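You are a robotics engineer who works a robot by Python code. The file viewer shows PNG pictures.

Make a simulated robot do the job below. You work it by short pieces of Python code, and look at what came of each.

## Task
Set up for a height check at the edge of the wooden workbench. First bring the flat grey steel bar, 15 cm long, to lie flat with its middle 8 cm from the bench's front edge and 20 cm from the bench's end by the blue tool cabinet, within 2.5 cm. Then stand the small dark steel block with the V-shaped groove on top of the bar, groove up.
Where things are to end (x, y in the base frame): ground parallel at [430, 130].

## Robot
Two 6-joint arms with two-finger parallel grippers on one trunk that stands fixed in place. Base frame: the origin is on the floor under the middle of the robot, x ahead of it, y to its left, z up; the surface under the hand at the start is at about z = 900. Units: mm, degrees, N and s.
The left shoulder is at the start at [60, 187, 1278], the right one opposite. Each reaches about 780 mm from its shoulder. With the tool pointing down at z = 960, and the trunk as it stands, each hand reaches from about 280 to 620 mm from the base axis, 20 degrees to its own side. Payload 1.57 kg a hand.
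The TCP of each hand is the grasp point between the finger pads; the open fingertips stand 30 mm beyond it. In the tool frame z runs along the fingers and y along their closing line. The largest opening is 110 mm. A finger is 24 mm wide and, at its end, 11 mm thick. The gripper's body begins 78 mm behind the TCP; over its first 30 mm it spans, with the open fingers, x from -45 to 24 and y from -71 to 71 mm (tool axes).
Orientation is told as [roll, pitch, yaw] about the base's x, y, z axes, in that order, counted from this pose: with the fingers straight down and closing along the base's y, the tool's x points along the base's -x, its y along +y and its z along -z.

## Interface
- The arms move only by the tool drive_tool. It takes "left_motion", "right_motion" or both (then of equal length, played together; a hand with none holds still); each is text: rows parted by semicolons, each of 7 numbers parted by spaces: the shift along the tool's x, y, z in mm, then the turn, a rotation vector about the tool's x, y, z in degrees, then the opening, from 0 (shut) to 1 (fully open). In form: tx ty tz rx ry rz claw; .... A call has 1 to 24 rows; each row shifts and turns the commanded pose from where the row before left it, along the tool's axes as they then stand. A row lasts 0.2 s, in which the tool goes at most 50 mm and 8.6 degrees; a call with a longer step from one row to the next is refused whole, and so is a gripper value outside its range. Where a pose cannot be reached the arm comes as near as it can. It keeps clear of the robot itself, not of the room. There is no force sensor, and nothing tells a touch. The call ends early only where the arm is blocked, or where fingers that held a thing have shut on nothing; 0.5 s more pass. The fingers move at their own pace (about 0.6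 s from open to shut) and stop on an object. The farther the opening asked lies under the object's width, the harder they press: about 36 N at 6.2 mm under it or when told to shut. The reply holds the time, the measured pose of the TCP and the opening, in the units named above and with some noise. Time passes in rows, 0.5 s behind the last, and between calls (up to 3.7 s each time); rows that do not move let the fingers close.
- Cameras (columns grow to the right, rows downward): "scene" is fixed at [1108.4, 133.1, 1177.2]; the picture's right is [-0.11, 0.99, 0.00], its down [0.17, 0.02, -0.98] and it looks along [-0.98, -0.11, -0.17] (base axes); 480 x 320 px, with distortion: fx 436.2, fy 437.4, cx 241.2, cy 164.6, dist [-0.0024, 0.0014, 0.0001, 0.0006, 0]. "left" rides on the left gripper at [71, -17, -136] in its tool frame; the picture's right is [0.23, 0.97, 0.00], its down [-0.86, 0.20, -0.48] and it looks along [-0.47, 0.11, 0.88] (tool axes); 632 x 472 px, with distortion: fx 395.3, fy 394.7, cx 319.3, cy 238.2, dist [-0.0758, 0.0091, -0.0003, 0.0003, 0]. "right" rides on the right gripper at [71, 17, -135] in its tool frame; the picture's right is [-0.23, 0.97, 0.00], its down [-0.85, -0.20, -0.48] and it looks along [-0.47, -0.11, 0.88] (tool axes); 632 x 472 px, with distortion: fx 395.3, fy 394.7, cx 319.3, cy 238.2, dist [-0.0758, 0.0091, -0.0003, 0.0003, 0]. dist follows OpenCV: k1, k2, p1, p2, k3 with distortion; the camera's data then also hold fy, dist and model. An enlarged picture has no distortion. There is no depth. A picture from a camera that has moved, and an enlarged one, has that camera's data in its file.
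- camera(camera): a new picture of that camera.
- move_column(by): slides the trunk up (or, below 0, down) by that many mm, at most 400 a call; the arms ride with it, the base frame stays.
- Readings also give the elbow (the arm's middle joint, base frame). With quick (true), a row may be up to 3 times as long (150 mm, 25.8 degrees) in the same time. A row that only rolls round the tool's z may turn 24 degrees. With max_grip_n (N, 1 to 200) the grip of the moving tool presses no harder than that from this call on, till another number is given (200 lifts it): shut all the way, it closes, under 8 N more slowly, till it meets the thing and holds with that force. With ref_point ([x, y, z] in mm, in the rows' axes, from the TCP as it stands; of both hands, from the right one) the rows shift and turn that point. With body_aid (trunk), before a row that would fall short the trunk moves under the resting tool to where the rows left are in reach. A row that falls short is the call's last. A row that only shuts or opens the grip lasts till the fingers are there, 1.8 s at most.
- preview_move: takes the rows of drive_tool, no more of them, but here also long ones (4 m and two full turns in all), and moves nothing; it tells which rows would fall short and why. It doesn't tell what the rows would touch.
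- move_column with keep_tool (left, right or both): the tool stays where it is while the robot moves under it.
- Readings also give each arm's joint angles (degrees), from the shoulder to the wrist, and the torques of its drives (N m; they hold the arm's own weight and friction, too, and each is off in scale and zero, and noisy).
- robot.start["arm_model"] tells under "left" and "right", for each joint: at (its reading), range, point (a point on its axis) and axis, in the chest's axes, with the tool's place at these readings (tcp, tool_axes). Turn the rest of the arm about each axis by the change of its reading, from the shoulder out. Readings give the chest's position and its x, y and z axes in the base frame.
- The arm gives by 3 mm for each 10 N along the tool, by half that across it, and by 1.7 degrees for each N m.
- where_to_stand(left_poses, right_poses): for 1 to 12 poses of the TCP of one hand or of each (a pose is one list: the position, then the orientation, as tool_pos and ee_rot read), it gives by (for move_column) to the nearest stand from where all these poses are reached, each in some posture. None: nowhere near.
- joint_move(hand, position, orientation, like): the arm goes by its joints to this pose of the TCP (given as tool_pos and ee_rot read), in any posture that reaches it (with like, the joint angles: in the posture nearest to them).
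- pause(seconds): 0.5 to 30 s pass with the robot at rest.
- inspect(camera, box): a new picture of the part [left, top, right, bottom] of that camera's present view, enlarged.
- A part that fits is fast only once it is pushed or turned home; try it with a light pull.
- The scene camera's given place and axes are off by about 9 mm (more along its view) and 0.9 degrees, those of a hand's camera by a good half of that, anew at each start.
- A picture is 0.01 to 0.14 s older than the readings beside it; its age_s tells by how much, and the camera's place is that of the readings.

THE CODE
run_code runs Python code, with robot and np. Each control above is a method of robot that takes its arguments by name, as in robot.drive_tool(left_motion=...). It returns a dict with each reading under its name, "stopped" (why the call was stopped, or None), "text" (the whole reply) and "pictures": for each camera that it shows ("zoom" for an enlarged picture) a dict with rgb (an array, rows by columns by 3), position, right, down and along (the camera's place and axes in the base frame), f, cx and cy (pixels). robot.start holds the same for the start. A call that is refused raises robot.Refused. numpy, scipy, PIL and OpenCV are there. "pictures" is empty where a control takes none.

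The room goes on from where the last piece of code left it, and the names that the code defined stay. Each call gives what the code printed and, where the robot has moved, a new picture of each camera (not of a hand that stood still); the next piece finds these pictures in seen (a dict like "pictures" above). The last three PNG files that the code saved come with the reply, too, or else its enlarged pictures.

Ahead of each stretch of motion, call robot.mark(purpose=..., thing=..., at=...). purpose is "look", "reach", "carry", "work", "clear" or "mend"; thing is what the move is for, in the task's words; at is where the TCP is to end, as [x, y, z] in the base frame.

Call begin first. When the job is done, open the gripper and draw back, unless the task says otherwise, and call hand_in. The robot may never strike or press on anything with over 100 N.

Request:
begin()

```text
The code runs in /workdir/runs/start0.
t: 0.0
left_tool_pos: [448.9, 229.3, 1225.7]
left_ee_rot: [0.0, 0.0, 0.1]
left_gripper_width: 109.9
left_joint angles: [6.0, 22.9, 0.0, 88.1, 0.0, 69.0, -6.1]
left_joint torques: [-0.23, -10.58, 0.11, -4.86, 0.02, 0.05, 0.02]
left_elbow: [201.9, 200.8, 1528.5]
right_tool_pos: [457.8, -97.4, 1171.3]
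right_ee_rot: [0.0, 0.1, 0.0]
right_gripper_width: 109.9
right_joint angles: [-12.8, 30.0, 0.0, 89.2, 0.0, 60.7, 12.8]
right_joint torques: [-0.16, -10.62, -0.41, -4.6, 0.06, 0.02, -0.02]
right_elbow: [227.1, -147.1, 1508.7]
trunk travel left (down, up): [-806.0, 184.0]
chest position: [2.6, 0.2, 1276.9]
chest axes: [[1.0, 0.0004, -0.0015], [-0.0004, 1.0, -0.0004], [0.0015, 0.0004, 1.0]]
at 0 s; pictures: scene, right, left
```

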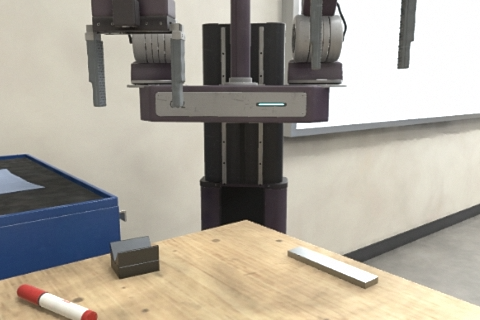

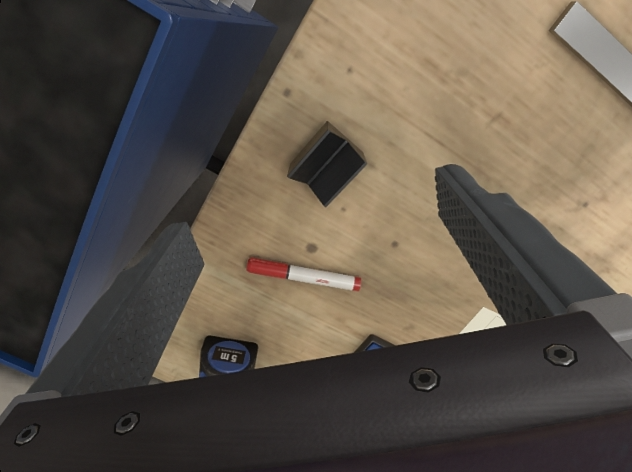

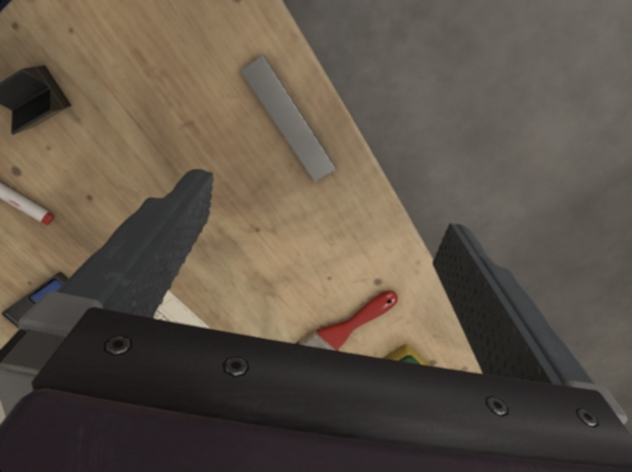

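```python
import cv2, numpy as np
from PIL import Image
S=robot.start
print(S.keys())
for k,p in S['pictures'].items():
    print(k,{a:(b if a!='rgb' else b.shape) for a,b in p.items()})
print(S['arm_model'])
def save(p,name,s=2):
    im=p['rgb'] if isinstance(p,dict) else p
    Image.fromarray(im).resize((im.shape[1]*s,im.shape[0]*s),Image.BICUBIC).save(name)
for k,p in S['pictures'].items(): save(p,k+'.png',2)
```

```text
dict_keys(['stopped', 'text', 't', 'left_tool_pos', 'left_ee_rot', 'left_gripper_width', 'left_joint angles', 'left_joint torques', 'left_elbow', 'right_tool_pos', 'right_ee_rot', 'right_gripper_width', 'right_joint angles', 'right_joint torques', 'right_elbow', 'trunk travel left (down, up)', 'chest position', 'chest axes', 'pictures', 'arm_model'])
scene {'position': array([1108.4,  133.1, 1177.2]), 'right': array([-0.1082,  0.9941,  0.    ]), 'down': array([ 0.174 ,  0.0189, -0.9846]), 'along': array([-0.9788, -0.1065, -0.175 ]), 'f': 436.2, 'cx': 241.2, 'cy': 164.6, 'fy': 437.4, 'dist': array([-0.0024,  0.0014,  0.0001,  0.0006,  0.    ]), 'model': 'radial', 'age_s': 0.035, 'rgb': (320, 480, 3)}
right {'position': array([ 387.8,  -80.7, 1305.8]), 'right': array([2.282e-01, 9.737e-01, 6.000e-04]), 'down': array([ 0.856 , -0.2009,  0.4764]), 'along': array([ 0.4639, -0.1081, -0.8793]), 'f': 395.3, 'cx': 319.3, 'cy': 238.2, 'fy': 394.7, 'dist': array([-0.0758,  0.0091, -0.0003,  0.0003,  0.    ]), 'model': 'radial', 'age_s': 0.038, 'rgb': (472, 632, 3)}
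left {'position': array([ 375.5,  210.9, 1359.4]), 'right': array([-0.2285,  0.9735,  0.0013]), 'down': array([0.8548, 0.2   , 0.479 ]), 'along': array([ 0.466 ,  0.1106, -0.8779]), 'f': 395.3, 'cx': 319.3, 'cy': 238.2, 'fy': 394.7, 'dist': array([-0.0758,  0.0091, -0.0003,  0.0003,  0.    ]), 'model': 'radial', 'age_s': 0.032, 'rgb': (472, 632, 3)}
{'left': {'at': [6.05, 22.91, 0.0, 88.07, 0.0, 68.98, -6.07], 'range': [[-129.0, 129.0], [-18.0, 155.0], [0.0, 0.0], [2.0, 147.0], [-164.0, 164.0], [-55.0, 115.0], [-172.0, 172.0]], 'point': [[58.3, 186.9, -99.5], [58.1, 186.9, 0.5], [91.2, 190.4, 79.5], [198.9, 201.8, 250.9], [285.5, 210.9, 253.4], [444.2, 227.8, 192.4], [444.4, 227.8, 122.4]], 'axis': [[-0.0015, -0.0004, 1.0], [-0.1054, 0.9944, 0.0002], [0.0, 0.0, 0.0], [-0.1054, 0.9944, 0.0002], [-0.929, -0.0985, 0.3567], [-0.1053, 0.9944, 0.0003], [-0.0021, -0.0005, 1.0]], 'slides': [False, False, False, False, False, False, False], 'tcp': [444.8, 227.9, -50.6], 'tool_axes': [[-1.0, 0.0004, -0.0021], [0.0004, 1.0, 0.0005], [0.0021, 0.0005, -1.0]]}, 'right': {'at': [-12.8, 30.01, 0.0, 89.23, -0.01, 60.73, 12.82], 'range': [[-129.0, 129.0], [-18.0, 155.0], [0.0, 0.0], [2.0, 147.0], [-164.0, 164.0], [-55.0, 115.0], [-172.0, 172.0]], 'point': [[58.3, -187.8, -99.7], [58.1, -187.8, 0.3], [99.8, -178.4, 74.6], [225.3, -149.9, 231.3], [309.6, -130.7, 221.3], [455.2, -97.6, 138.0], [455.3, -97.6, 68.0]], 'axis': [[0.0015, 0.0004, -1.0], [-0.2215, 0.9751, 0.0], [0.0, 0.0, 0.0], [-0.2215, 0.9751, 0.0], [0.8516, 0.1935, -0.4872], [-0.2216, 0.9751, -0.0001], [0.002, 0.0003, -1.0]], 'slides': [False, False, False, False, False, False, False], 'tcp': [455.7, -97.6, -105.0], 'tool_axes': [[-1.0, 0.0002, -0.002], [0.0002, 1.0, 0.0003], [0.002, 0.0003, -1.0]]}}
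at 0 s; pictures: scene.png, right.png, left.png
```

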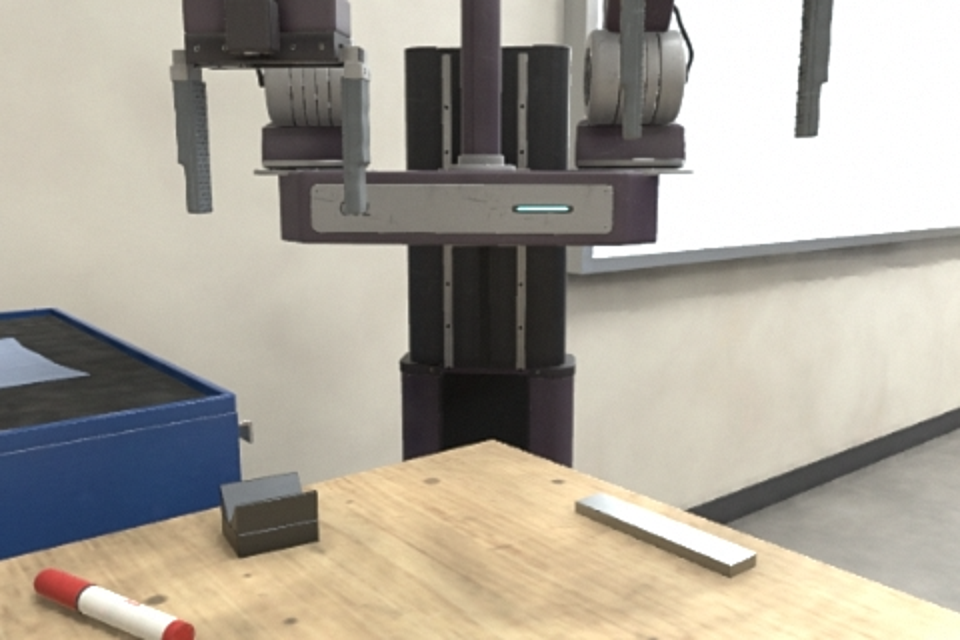

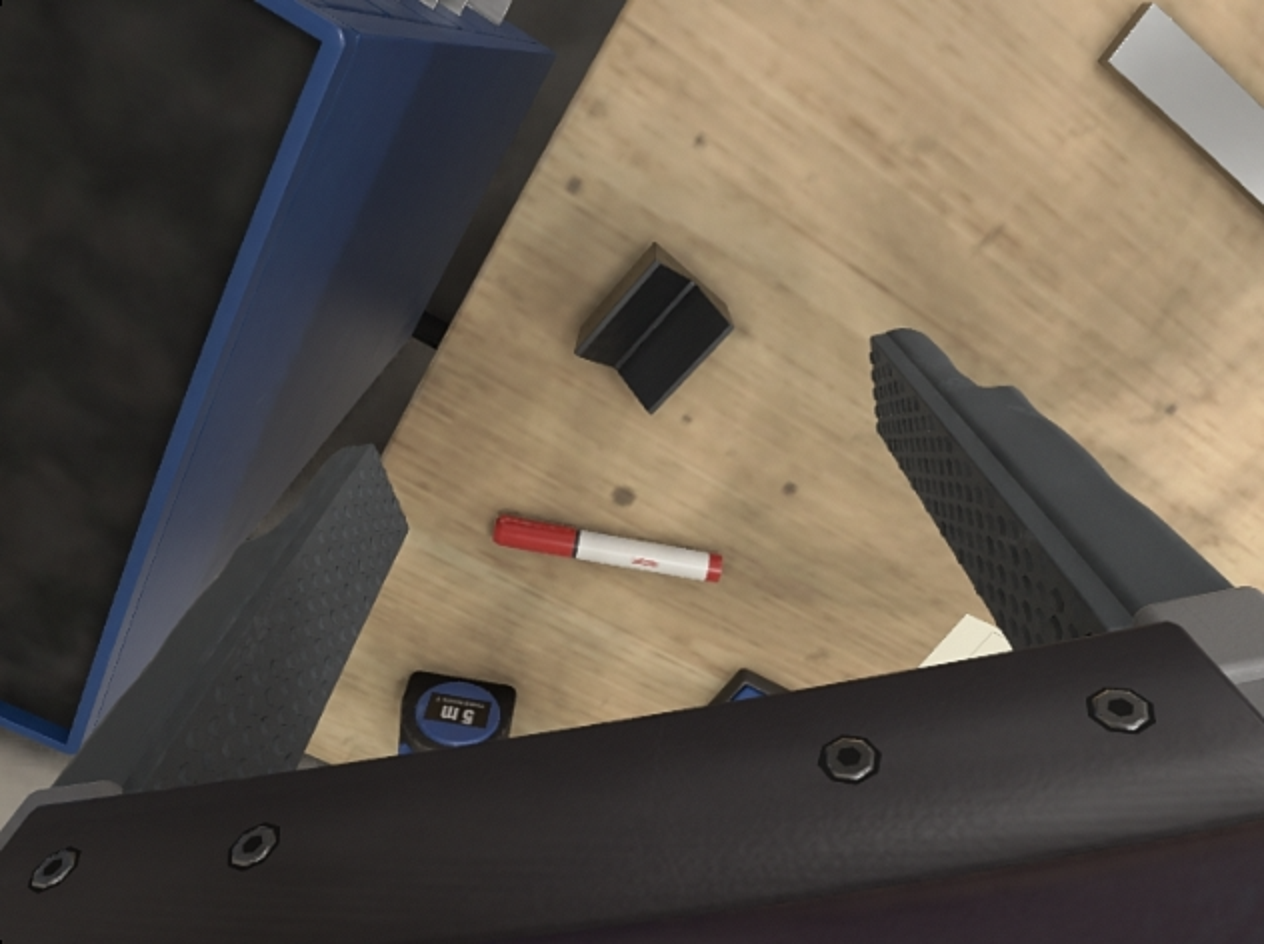

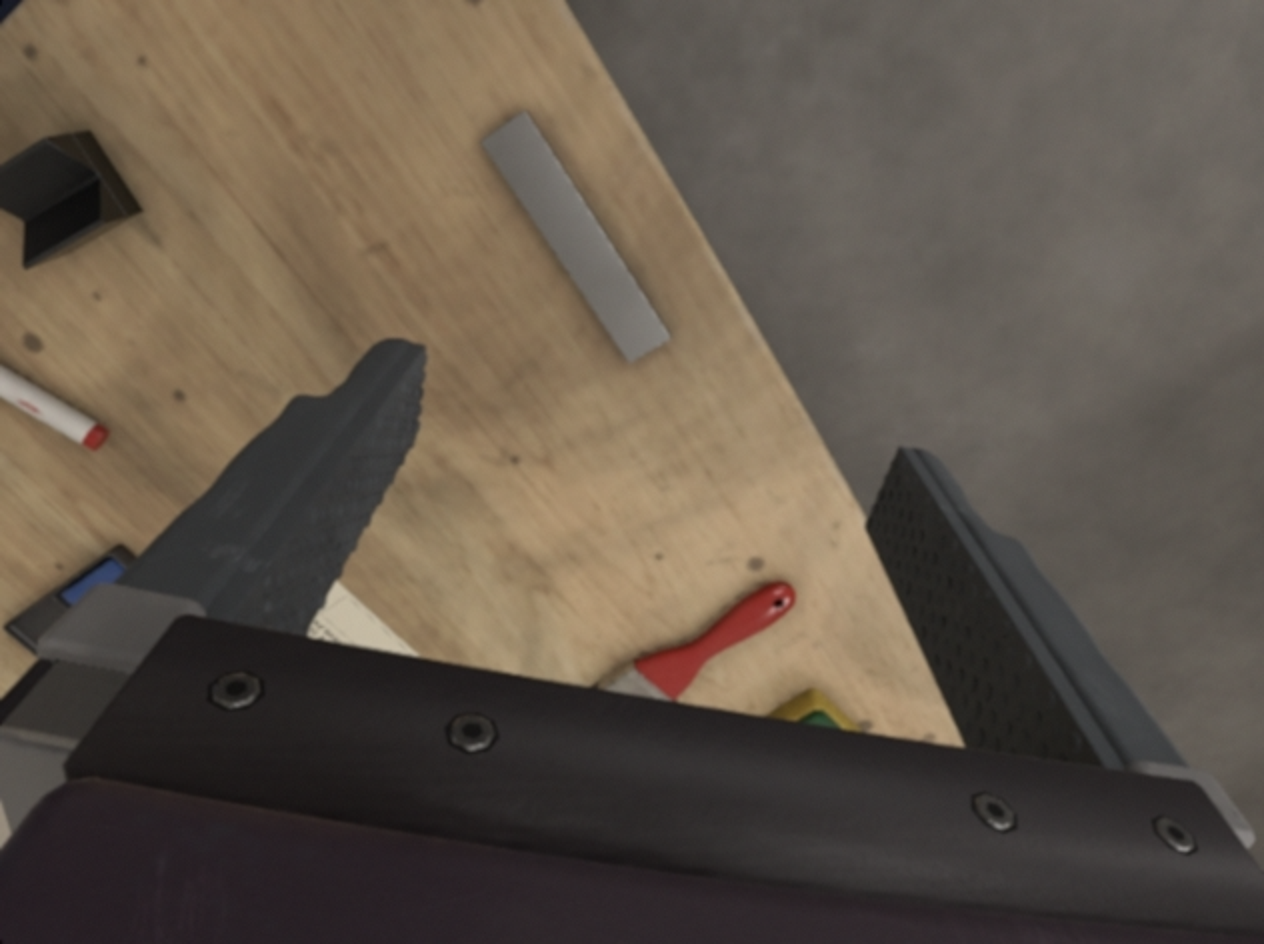

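```python
def ray(p,u,v):
    f=p['f'];fy=p.get('fy',f)
    K=np.array([[f,0,p['cx']],[0,fy,p['cy']],[0,0,1.]])
    d=p.get('dist',None)
    d=np.zeros(5) if d is None else np.array(d,float)
    xy=cv2.undistortPoints(np.array([[[u,v]]],float),K,d).ravel()
    r=xy[0]*np.array(p['right'])+xy[1]*np.array(p['down'])+np.array(p['along'])
    return np.array(p['position'],float),r/np.linalg.norm(r)
def onz(p,u,v,z):
    o,r=ray(p,u,v);return o+r*(z-o[2])/r[2]
def proj(p,X):
    X=np.atleast_2d(X)-np.array(p['position'])
    c=np.stack([X@np.array(p['right']),X@np.array(p['down']),X@np.array(p['along'])],1)
    f=p['f'];fy=p.get('fy',f)
    K=np.array([[f,0,p['cx']],[0,fy,p['cy']],[0,0,1.]])
    d=p.get('dist',None); d=np.zeros(5) if d is None else np.array(d,float)
    return cv2.projectPoints(c,np.zeros(3),np.zeros(3),K,d)[0].reshape(-1,2)
def tri(obs):
    A=np.zeros((3,3));b=np.zeros(3);R=[]
    for p,u,v in obs:
        o,r=ray(p,u,v);M=np.eye(3)-np.outer(r,r);A+=M;b+=M@o;R.append((o,M))
    X=np.linalg.solve(A,b)
    return X,[round(float(np.linalg.norm(M@(X-o))),1) for o,M in R]
P0=S['pictures']
Z={}
Z['sbar']=robot.inspect(camera='scene',box=[275,230,395,310])['pictures']['zoom']
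Z['sblk']=robot.inspect(camera='scene',box=[95,225,185,285])['pictures']['zoom']
Z['rblk']=robot.inspect(camera='right',box=[270,115,390,215])['pictures']['zoom']
for k,p in Z.items():
    print(k,{a:(b if a!='rgb' else b.shape) for a,b in p.items()}); save(p,k+'.png',1 if p['rgb'].shape[1]>700 else 2)
```

```text
sbar {'position': array([1108.4,  133.1, 1177.2]), 'right': array([-0.1082,  0.9941,  0.    ]), 'down': array([ 0.174 ,  0.0189, -0.9846]), 'along': array([-0.9788, -0.1065, -0.175 ]), 'f': 1745.4, 'cx': -135.2, 'cy': -260.8, 'age_s': 0.035, 'rgb': (320, 480, 3)}
sblk {'position': array([1108.4,  133.1, 1177.2]), 'right': array([-0.1082,  0.9941,  0.    ]), 'down': array([ 0.174 ,  0.0189, -0.9846]), 'along': array([-0.9788, -0.1065, -0.175 ]), 'f': 2322.5, 'cx': 779.3, 'cy': -320.3, 'age_s': 0.035, 'rgb': (320, 480, 3)}
rblk {'position': array([ 387.8,  -80.7, 1305.8]), 'right': array([2.282e-01, 9.737e-01, 6.000e-04]), 'down': array([ 0.856 , -0.2009,  0.4764]), 'along': array([ 0.4639, -0.1081, -0.8793]), 'f': 1843.1, 'cx': 265.5, 'cy': 580.7, 'age_s': 0.038, 'rgb': (472, 632, 3)}
at 0 s; pictures: sbar.png, sblk.png, rblk.png
```

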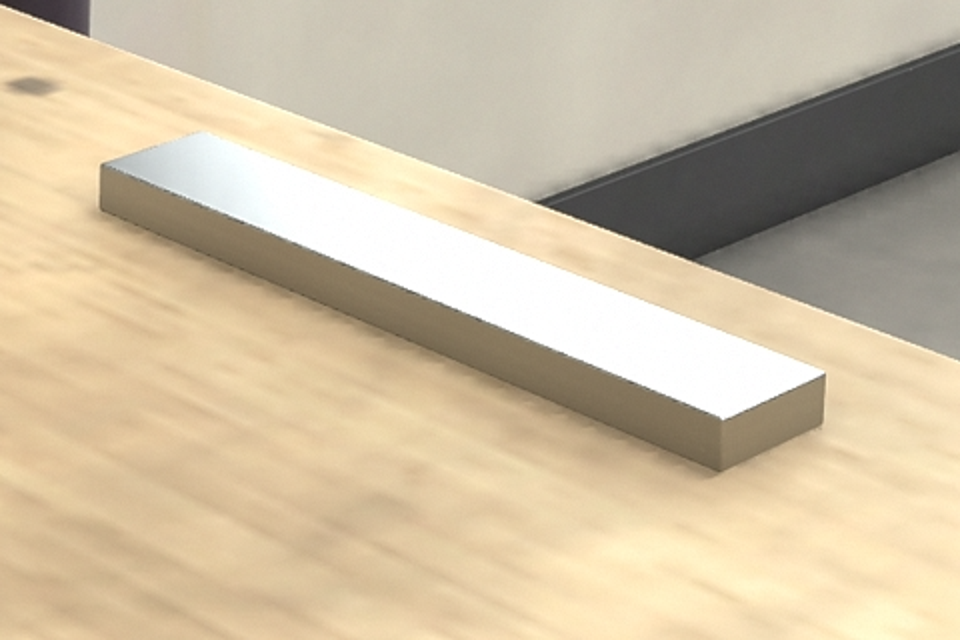

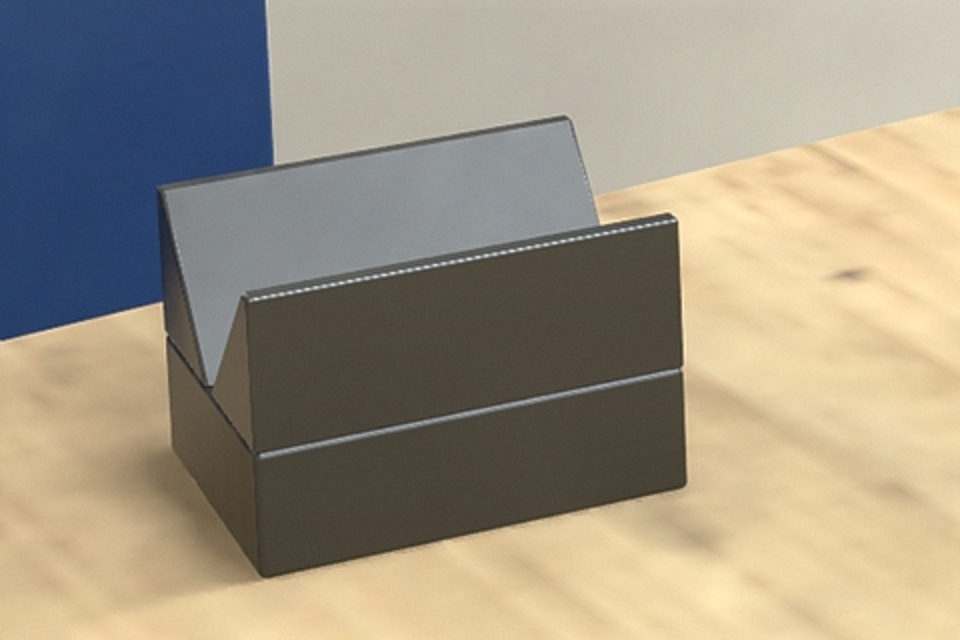

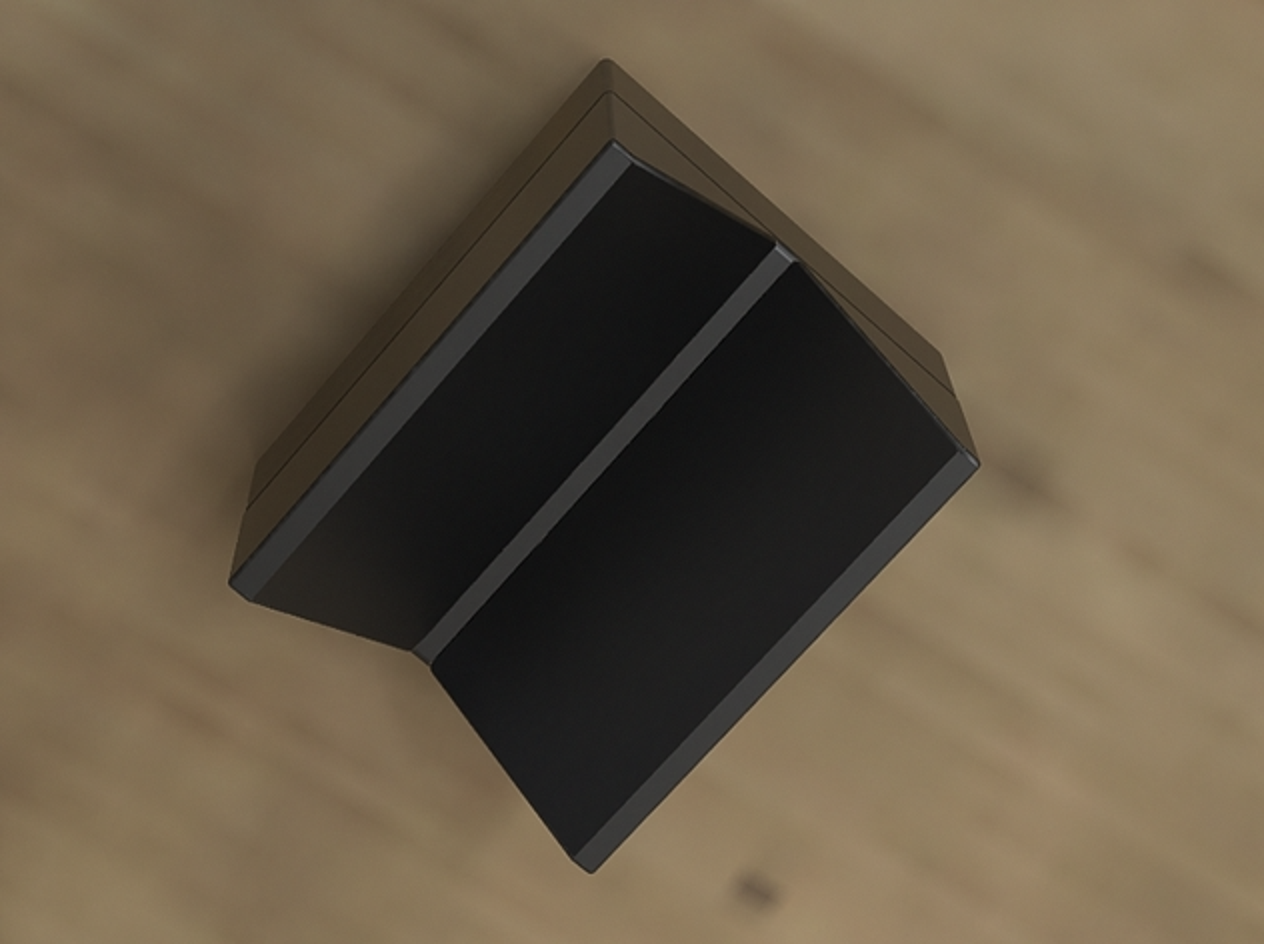

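```python
Z['lbar']=robot.inspect(camera='left',box=[200,45,380,190])['pictures']['zoom']
Z['lblk']=robot.inspect(camera='left',box=[0,50,120,145])['pictures']['zoom']
Z['rbar']=robot.inspect(camera='right',box=[500,0,632,110])['pictures']['zoom']
for k in ['lbar','lblk','rbar']:
    p=Z[k];print(k,{a:(b if a!='rgb' else b.shape) for a,b in p.items()}); save(p,k+'.png',2)
```

```text
lbar {'position': array([ 375.5,  210.9, 1359.4]), 'right': array([-0.2285,  0.9735,  0.0013]), 'down': array([0.8548, 0.2   , 0.479 ]), 'along': array([ 0.466 ,  0.1106, -0.8779]), 'f': 1244.1, 'cx': 411.1, 'cy': 624.5, 'age_s': 0.032, 'rgb': (472, 632, 3)}
lblk {'position': array([ 375.5,  210.9, 1359.4]), 'right': array([-0.2285,  0.9735,  0.0013]), 'down': array([0.8548, 0.2   , 0.479 ]), 'along': array([ 0.466 ,  0.1106, -0.8779]), 'f': 1753.8, 'cx': 1528.9, 'cy': 896.2, 'age_s': 0.032, 'rgb': (472, 632, 3)}
rbar {'position': array([ 387.8,  -80.7, 1305.8]), 'right': array([2.282e-01, 9.737e-01, 6.000e-04]), 'down': array([ 0.856 , -0.2009,  0.4764]), 'along': array([ 0.4639, -0.1081, -0.8793]), 'f': 1480.3, 'cx': -662.8, 'cy': 964.7, 'age_s': 0.038, 'rgb': (472, 632, 3)}
at 0 s; pictures: lbar.png, lblk.png, rbar.png
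```

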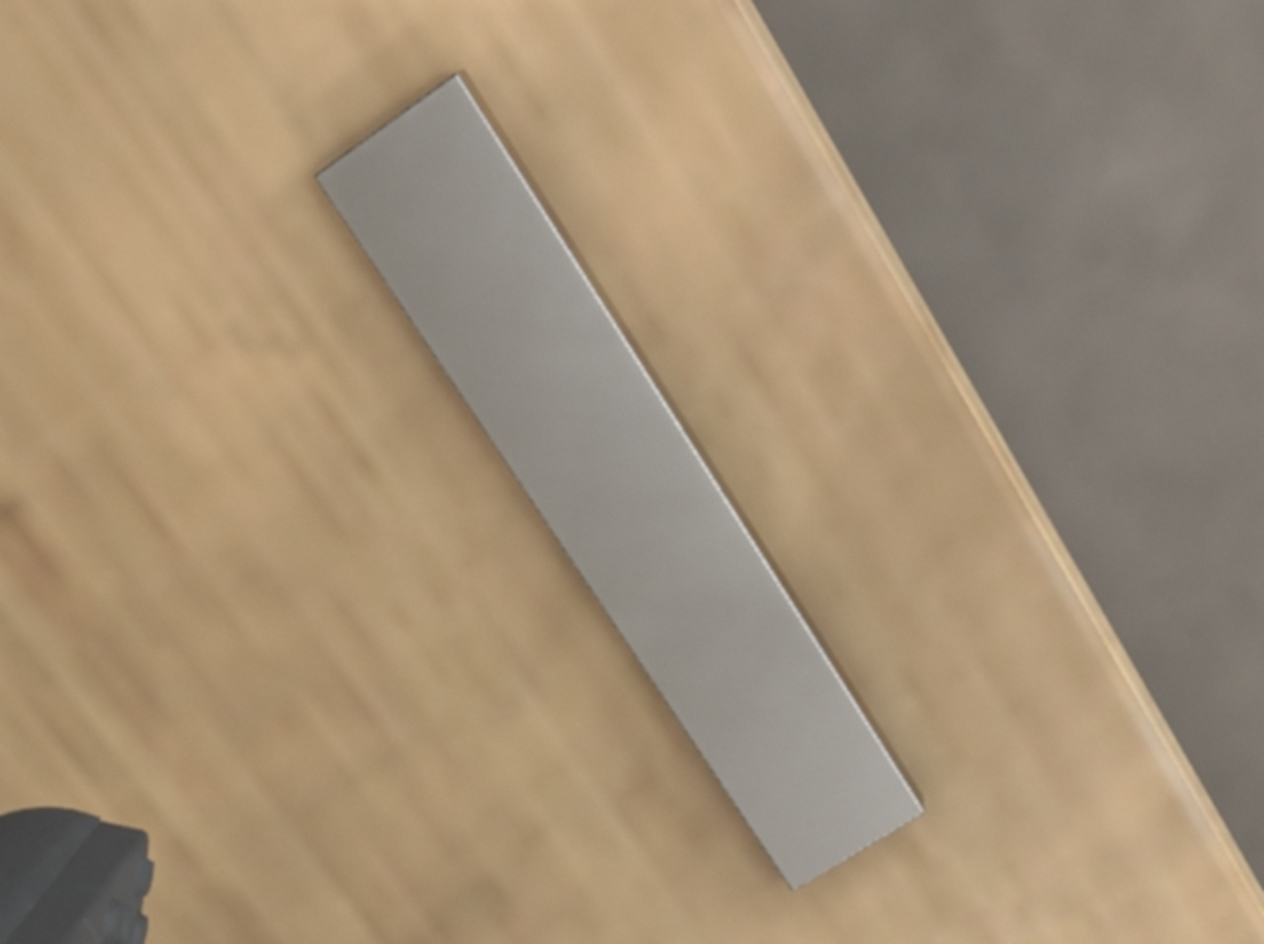

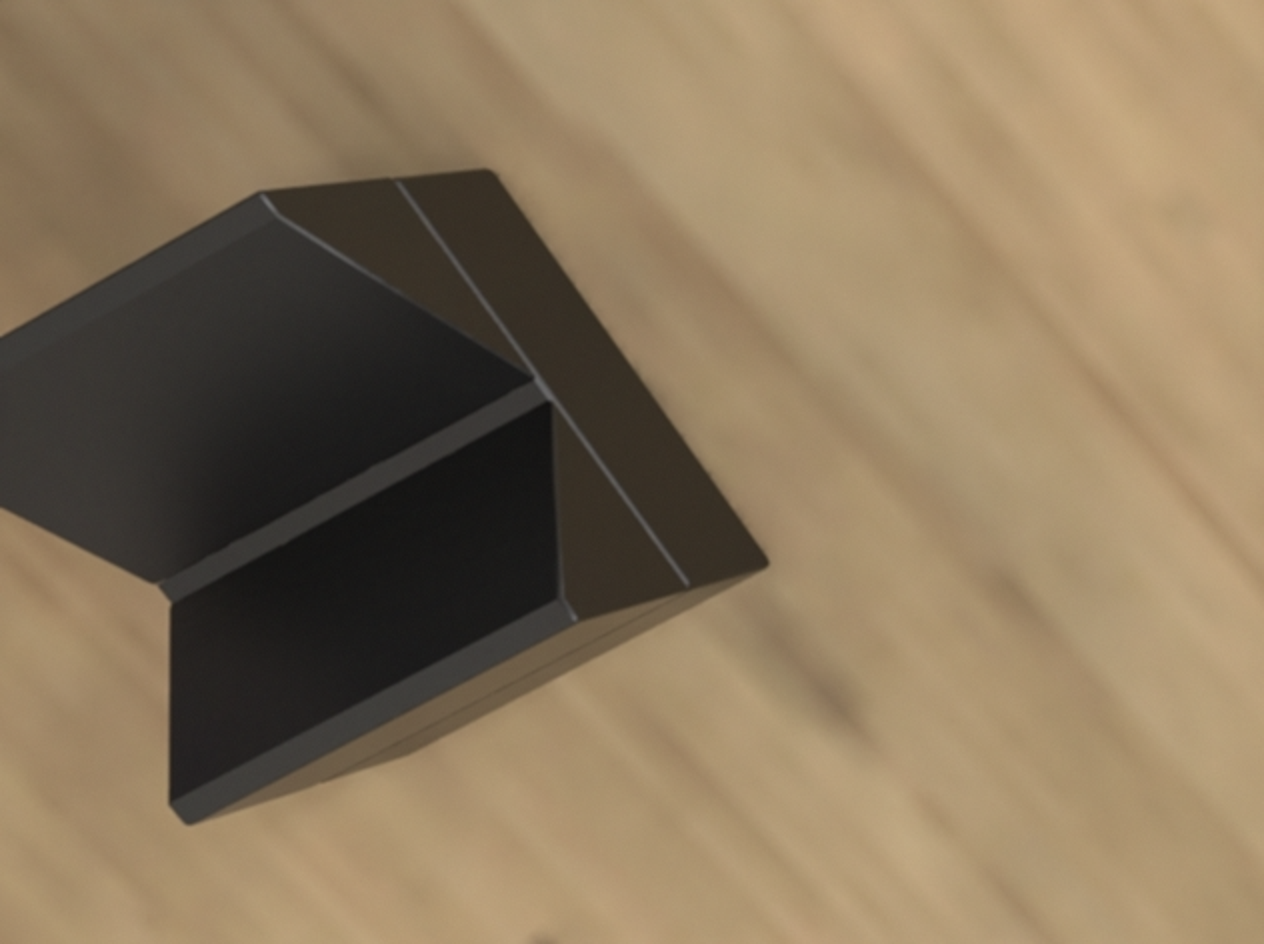

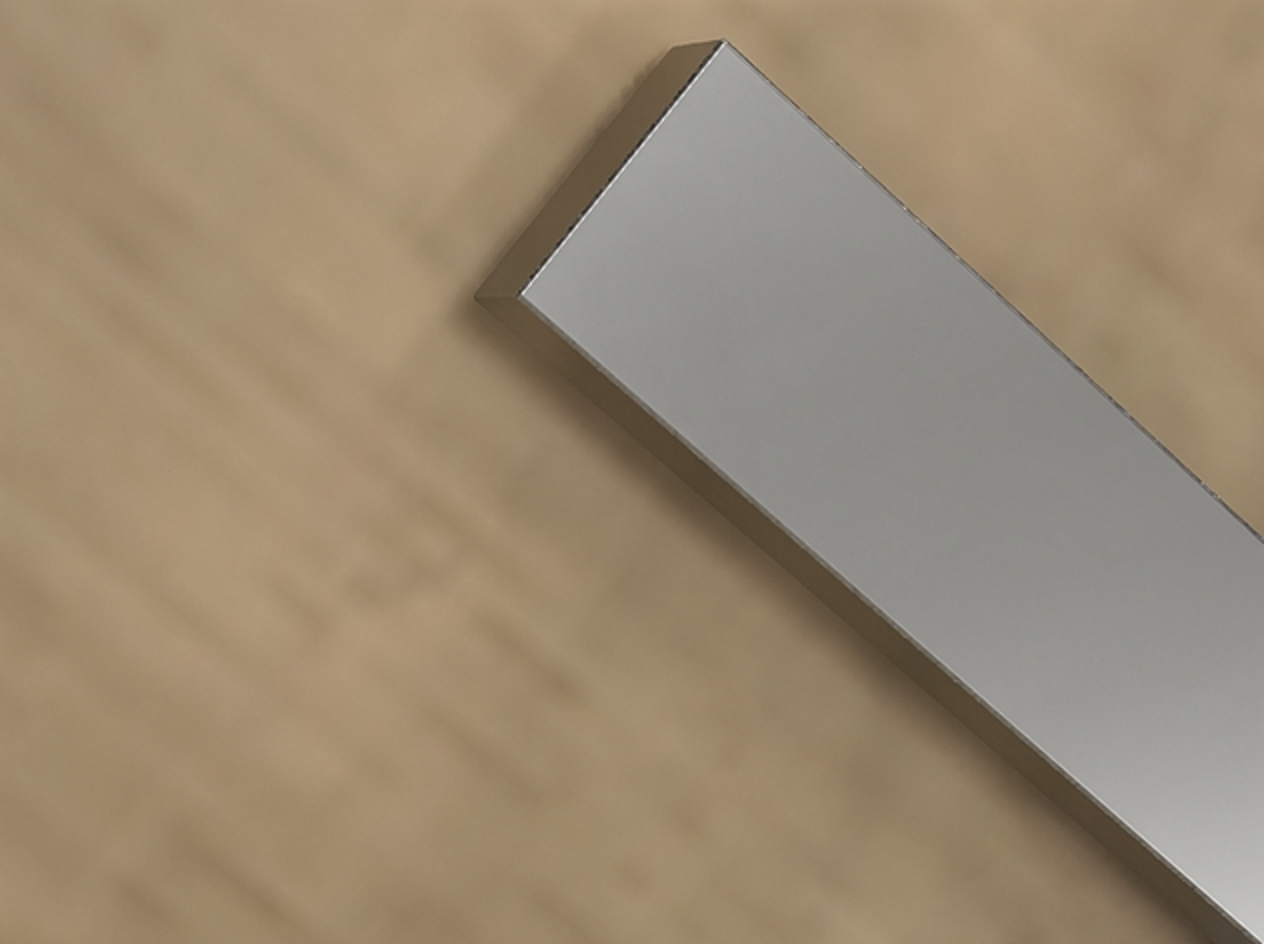

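```python
np.set_printoptions(precision=1,suppress=True)
def h(U): return U/2-0.25
obs={
'A':[('lbar',317,177),('rbar',521,295),('sbar',102,165)],
'B':[('lbar',459,73),('rbar',724,40),('sbar',203,131)],
'C':[('lbar',924,810),('sbar',826,374)],
'D':[('lbar',795,890),('sbar',723,419)],
'Ab':[('rbar',475,297),('sbar',101,210)],
'E':[('rblk',614,139),('lblk',261,192),('sblk',568,116)],
'F':[('rblk',980,463),('lblk',577,620),('sblk',677,217)],
'G':[('rblk',591,875),('lblk',188,826),('sblk',248,298)],
'H':[('rblk',228,583),('sblk',158,187)],
'Eb':[('rblk',605,58),('lblk',492,170)],
'Fb':[('rblk',941,353),('lblk',770,564),('sblk',687,486)],
'Hb':[('rblk',256,466),('sblk',172,447)],
}
T={}
for k,o in obs.items():
    X,e=tri([(Z[n],h(u),h(v)) for n,u,v in o]);T[k]=X;print(k,X,e)
    if len(o)==3: print('    hands',*tri([(Z[n],h(u),h(v)) for n,u,v in o[:2]]))
for a,b in ['AB','BC','CD','DA','EF','FG','GH','HE']: print(a,b,np.linalg.norm(T[a]-T[b]))
for z in (905,910,915):
    Q=[onz(Z['lbar'],h(u),h(v),z) for u,v in [(317,177),(459,73),(924,810),(795,890)]]
    print(z,np.array(Q),[round(np.linalg.norm(Q[i]-Q[i-1]),1) for i in range(4)],np.mean(Q,0))
print('front edge L',[onz(P0['left'],h(u),h(v),900) for u,v in [(566,0),(715,250),(862,510),(963,742)]])
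print('end edge R',[onz(P0['right'],h(u),h(v),900) for u,v in [(627,0),(510,213),(385,448)]])
print('scene',[onz(P0['scene'],h(u),h(v),900) for u,v in [(493,440),(0,560),(958,613)]])
```

```text
A [433.8 135.  913.6] [4.7, 5.5, 3.4]
    hands [436.1 137.1 898.1] [0.6, 0.6]
B [412.9 155.6 913.8] [4.4, 5.5, 3.4]
    hands [414.5 158.2 898.7] [0.7, 0.7]
C [516.2 262.8 915.8] [1.0, 1.0]
D [536.8 242.4 915.9] [1.6, 1.6]
Ab [433.1 132.  905.4] [3.7, 3.7]
E [471.8 -84.8 942.9] [6.9, 7.4, 4.0]
    hands [477.6 -92.4 919.4] [1.3, 1.3]
F [511.6 -55.8 943. ] [6.7, 7.3, 4.1]
    hands [519.3 -61.4 920.5] [0.6, 0.6]
G [ 546.8 -103.9  943. ] [7.2, 8.0, 4.0]
    hands [ 557.9 -113.3  917.2] [0.1, 0.1]
H [ 503.6 -136.6  946.1] [3.3, 3.3]
Eb [478.  -92.6 878. ] [1.4, 1.4]
Fb [511.6 -55.9 903.7] [6.8, 7.2, 3.8]
    hands [519.3 -61.6 879.5] [0.9, 0.9]
Hb [ 504.  -136.5  906.9] [3.2, 3.2]
A B 29.36114779746909
B C 148.9089132039394
C D 28.96897900047084
D A 148.8686384326994
E F 49.25074103601388
F G 59.57587055868157
G H 54.31950231182499
H E 60.8970197044002
905 [[435.8 138.2 905. ]
 [414.7 159.  905. ]
 [519.8 265.2 905. ]
 [541.  244.9 905. ]] [np.float64(149.8), np.float64(29.6), np.float64(149.5), np.float64(29.3)] [477.8 201.8 905. ]
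910 [[435.2 139.  910. ]
 [414.2 159.5 910. ]
 [518.2 264.6 910. ]
 [539.2 244.5 910. ]] [np.float64(148.2), np.float64(29.3), np.float64(147.8), np.float64(29.0)] [476.7 201.9 910. ]
915 [[434.5 139.8 915. ]
 [413.8 160.1 915. ]
 [516.7 264.  915. ]
 [537.4 244.2 915. ]] [np.float64(146.5), np.float64(29.0), np.float64(146.2), np.float64(28.7)] [475.6 202.  915. ]
front edge L [array([358.5, 169.3, 900. ]), array([464.4, 277.3, 900. ]), array([609.8, 422.6, 900. ]), array([803.2, 589. , 900. ])]
end edge R [array([363.1, -80.3, 900. ]), array([ 441.3, -159.1,  900. ]), array([ 549.9, -269. ,  900. ])]
scene [array([220.6,  47.3, 900. ]), array([ 551.5, -283.3,  900. ]), array([557.5, 380.5, 900. ])]
at 0 s; pictures: none, as the robot has not moved
```

```python
def ortho(p,z=900,x0=200,x1=800,y0=-300,y1=500,res=0.7):
    xs=np.arange(x0,x1,res);ys=np.arange(y0,y1,res)
    X,Y=np.meshgrid(xs,ys,indexing='ij')
    P=np.stack([X.ravel(),Y.ravel(),np.full(X.size,z)],1)
    uv,ok=fproj(p,P)
    uv[~ok]=-100
    m=uv.reshape(len(xs),len(ys),2).astype(np.float32)
    return cv2.remap(p['rgb'],m[...,0],m[...,1],cv2.INTER_CUBIC)
def fproj(p,P):
    D=np.atleast_2d(P)-np.array(p['position'])
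    zc=D@np.array(p['along']);x=D@np.array(p['right'])/zc;y=D@np.array(p['down'])/zc
    d=p.get('dist',None); d=np.zeros(5) if d is None else d
    r2=x*x+y*y;k=1+d[0]*r2+d[1]*r2*r2+d[4]*r2**3
    xd=x*k+2*d[2]*x*y+d[3]*(r2+2*x*x);yd=y*k+d[2]*(r2+2*y*y)+2*d[3]*x*y
    return np.stack([p['f']*xd+p['cx'],p.get('fy',p['f'])*yd+p['cy']],1),(zc>0)&(r2<2)
ims=[ortho(P0[k],res=1.0) for k in ['left','right','scene']]
Image.fromarray(np.vstack([np.hstack(ims[:2]),np.hstack([ims[2],(ims[0]//2+ims[1]//2)])])).save('ortho.png')
Z['lf1']=robot.inspect(camera='left',box=[140,155,260,245])['pictures']['zoom']
Z['lf2']=robot.inspect(camera='left',box=[400,205,520,295])['pictures']['zoom']
Z['rf1']=robot.inspect(camera='right',box=[120,205,240,295])['pictures']['zoom']
Z['rf2']=robot.inspect(camera='right',box=[400,150,520,240])['pictures']['zoom']
Image.fromarray(np.vstack([np.hstack([Z['lf1']['rgb'],Z['lf2']['rgb']]),np.hstack([Z['rf1']['rgb'],Z['rf2']['rgb']])])).save('fing.png')
Z['sfr']=robot.inspect(camera='scene',box=[75,40,195,120])['pictures']['zoom']
Z['sfl']=robot.inspect(camera='scene',box=[300,0,420,80])['pictures']['zoom']
save(np.vstack([Z['sfr']['rgb'],Z['sfl']['rgb']]),'sf.png',2)
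```

```text
at 0 s; pictures: ortho.png, fing.png, sf.png
```

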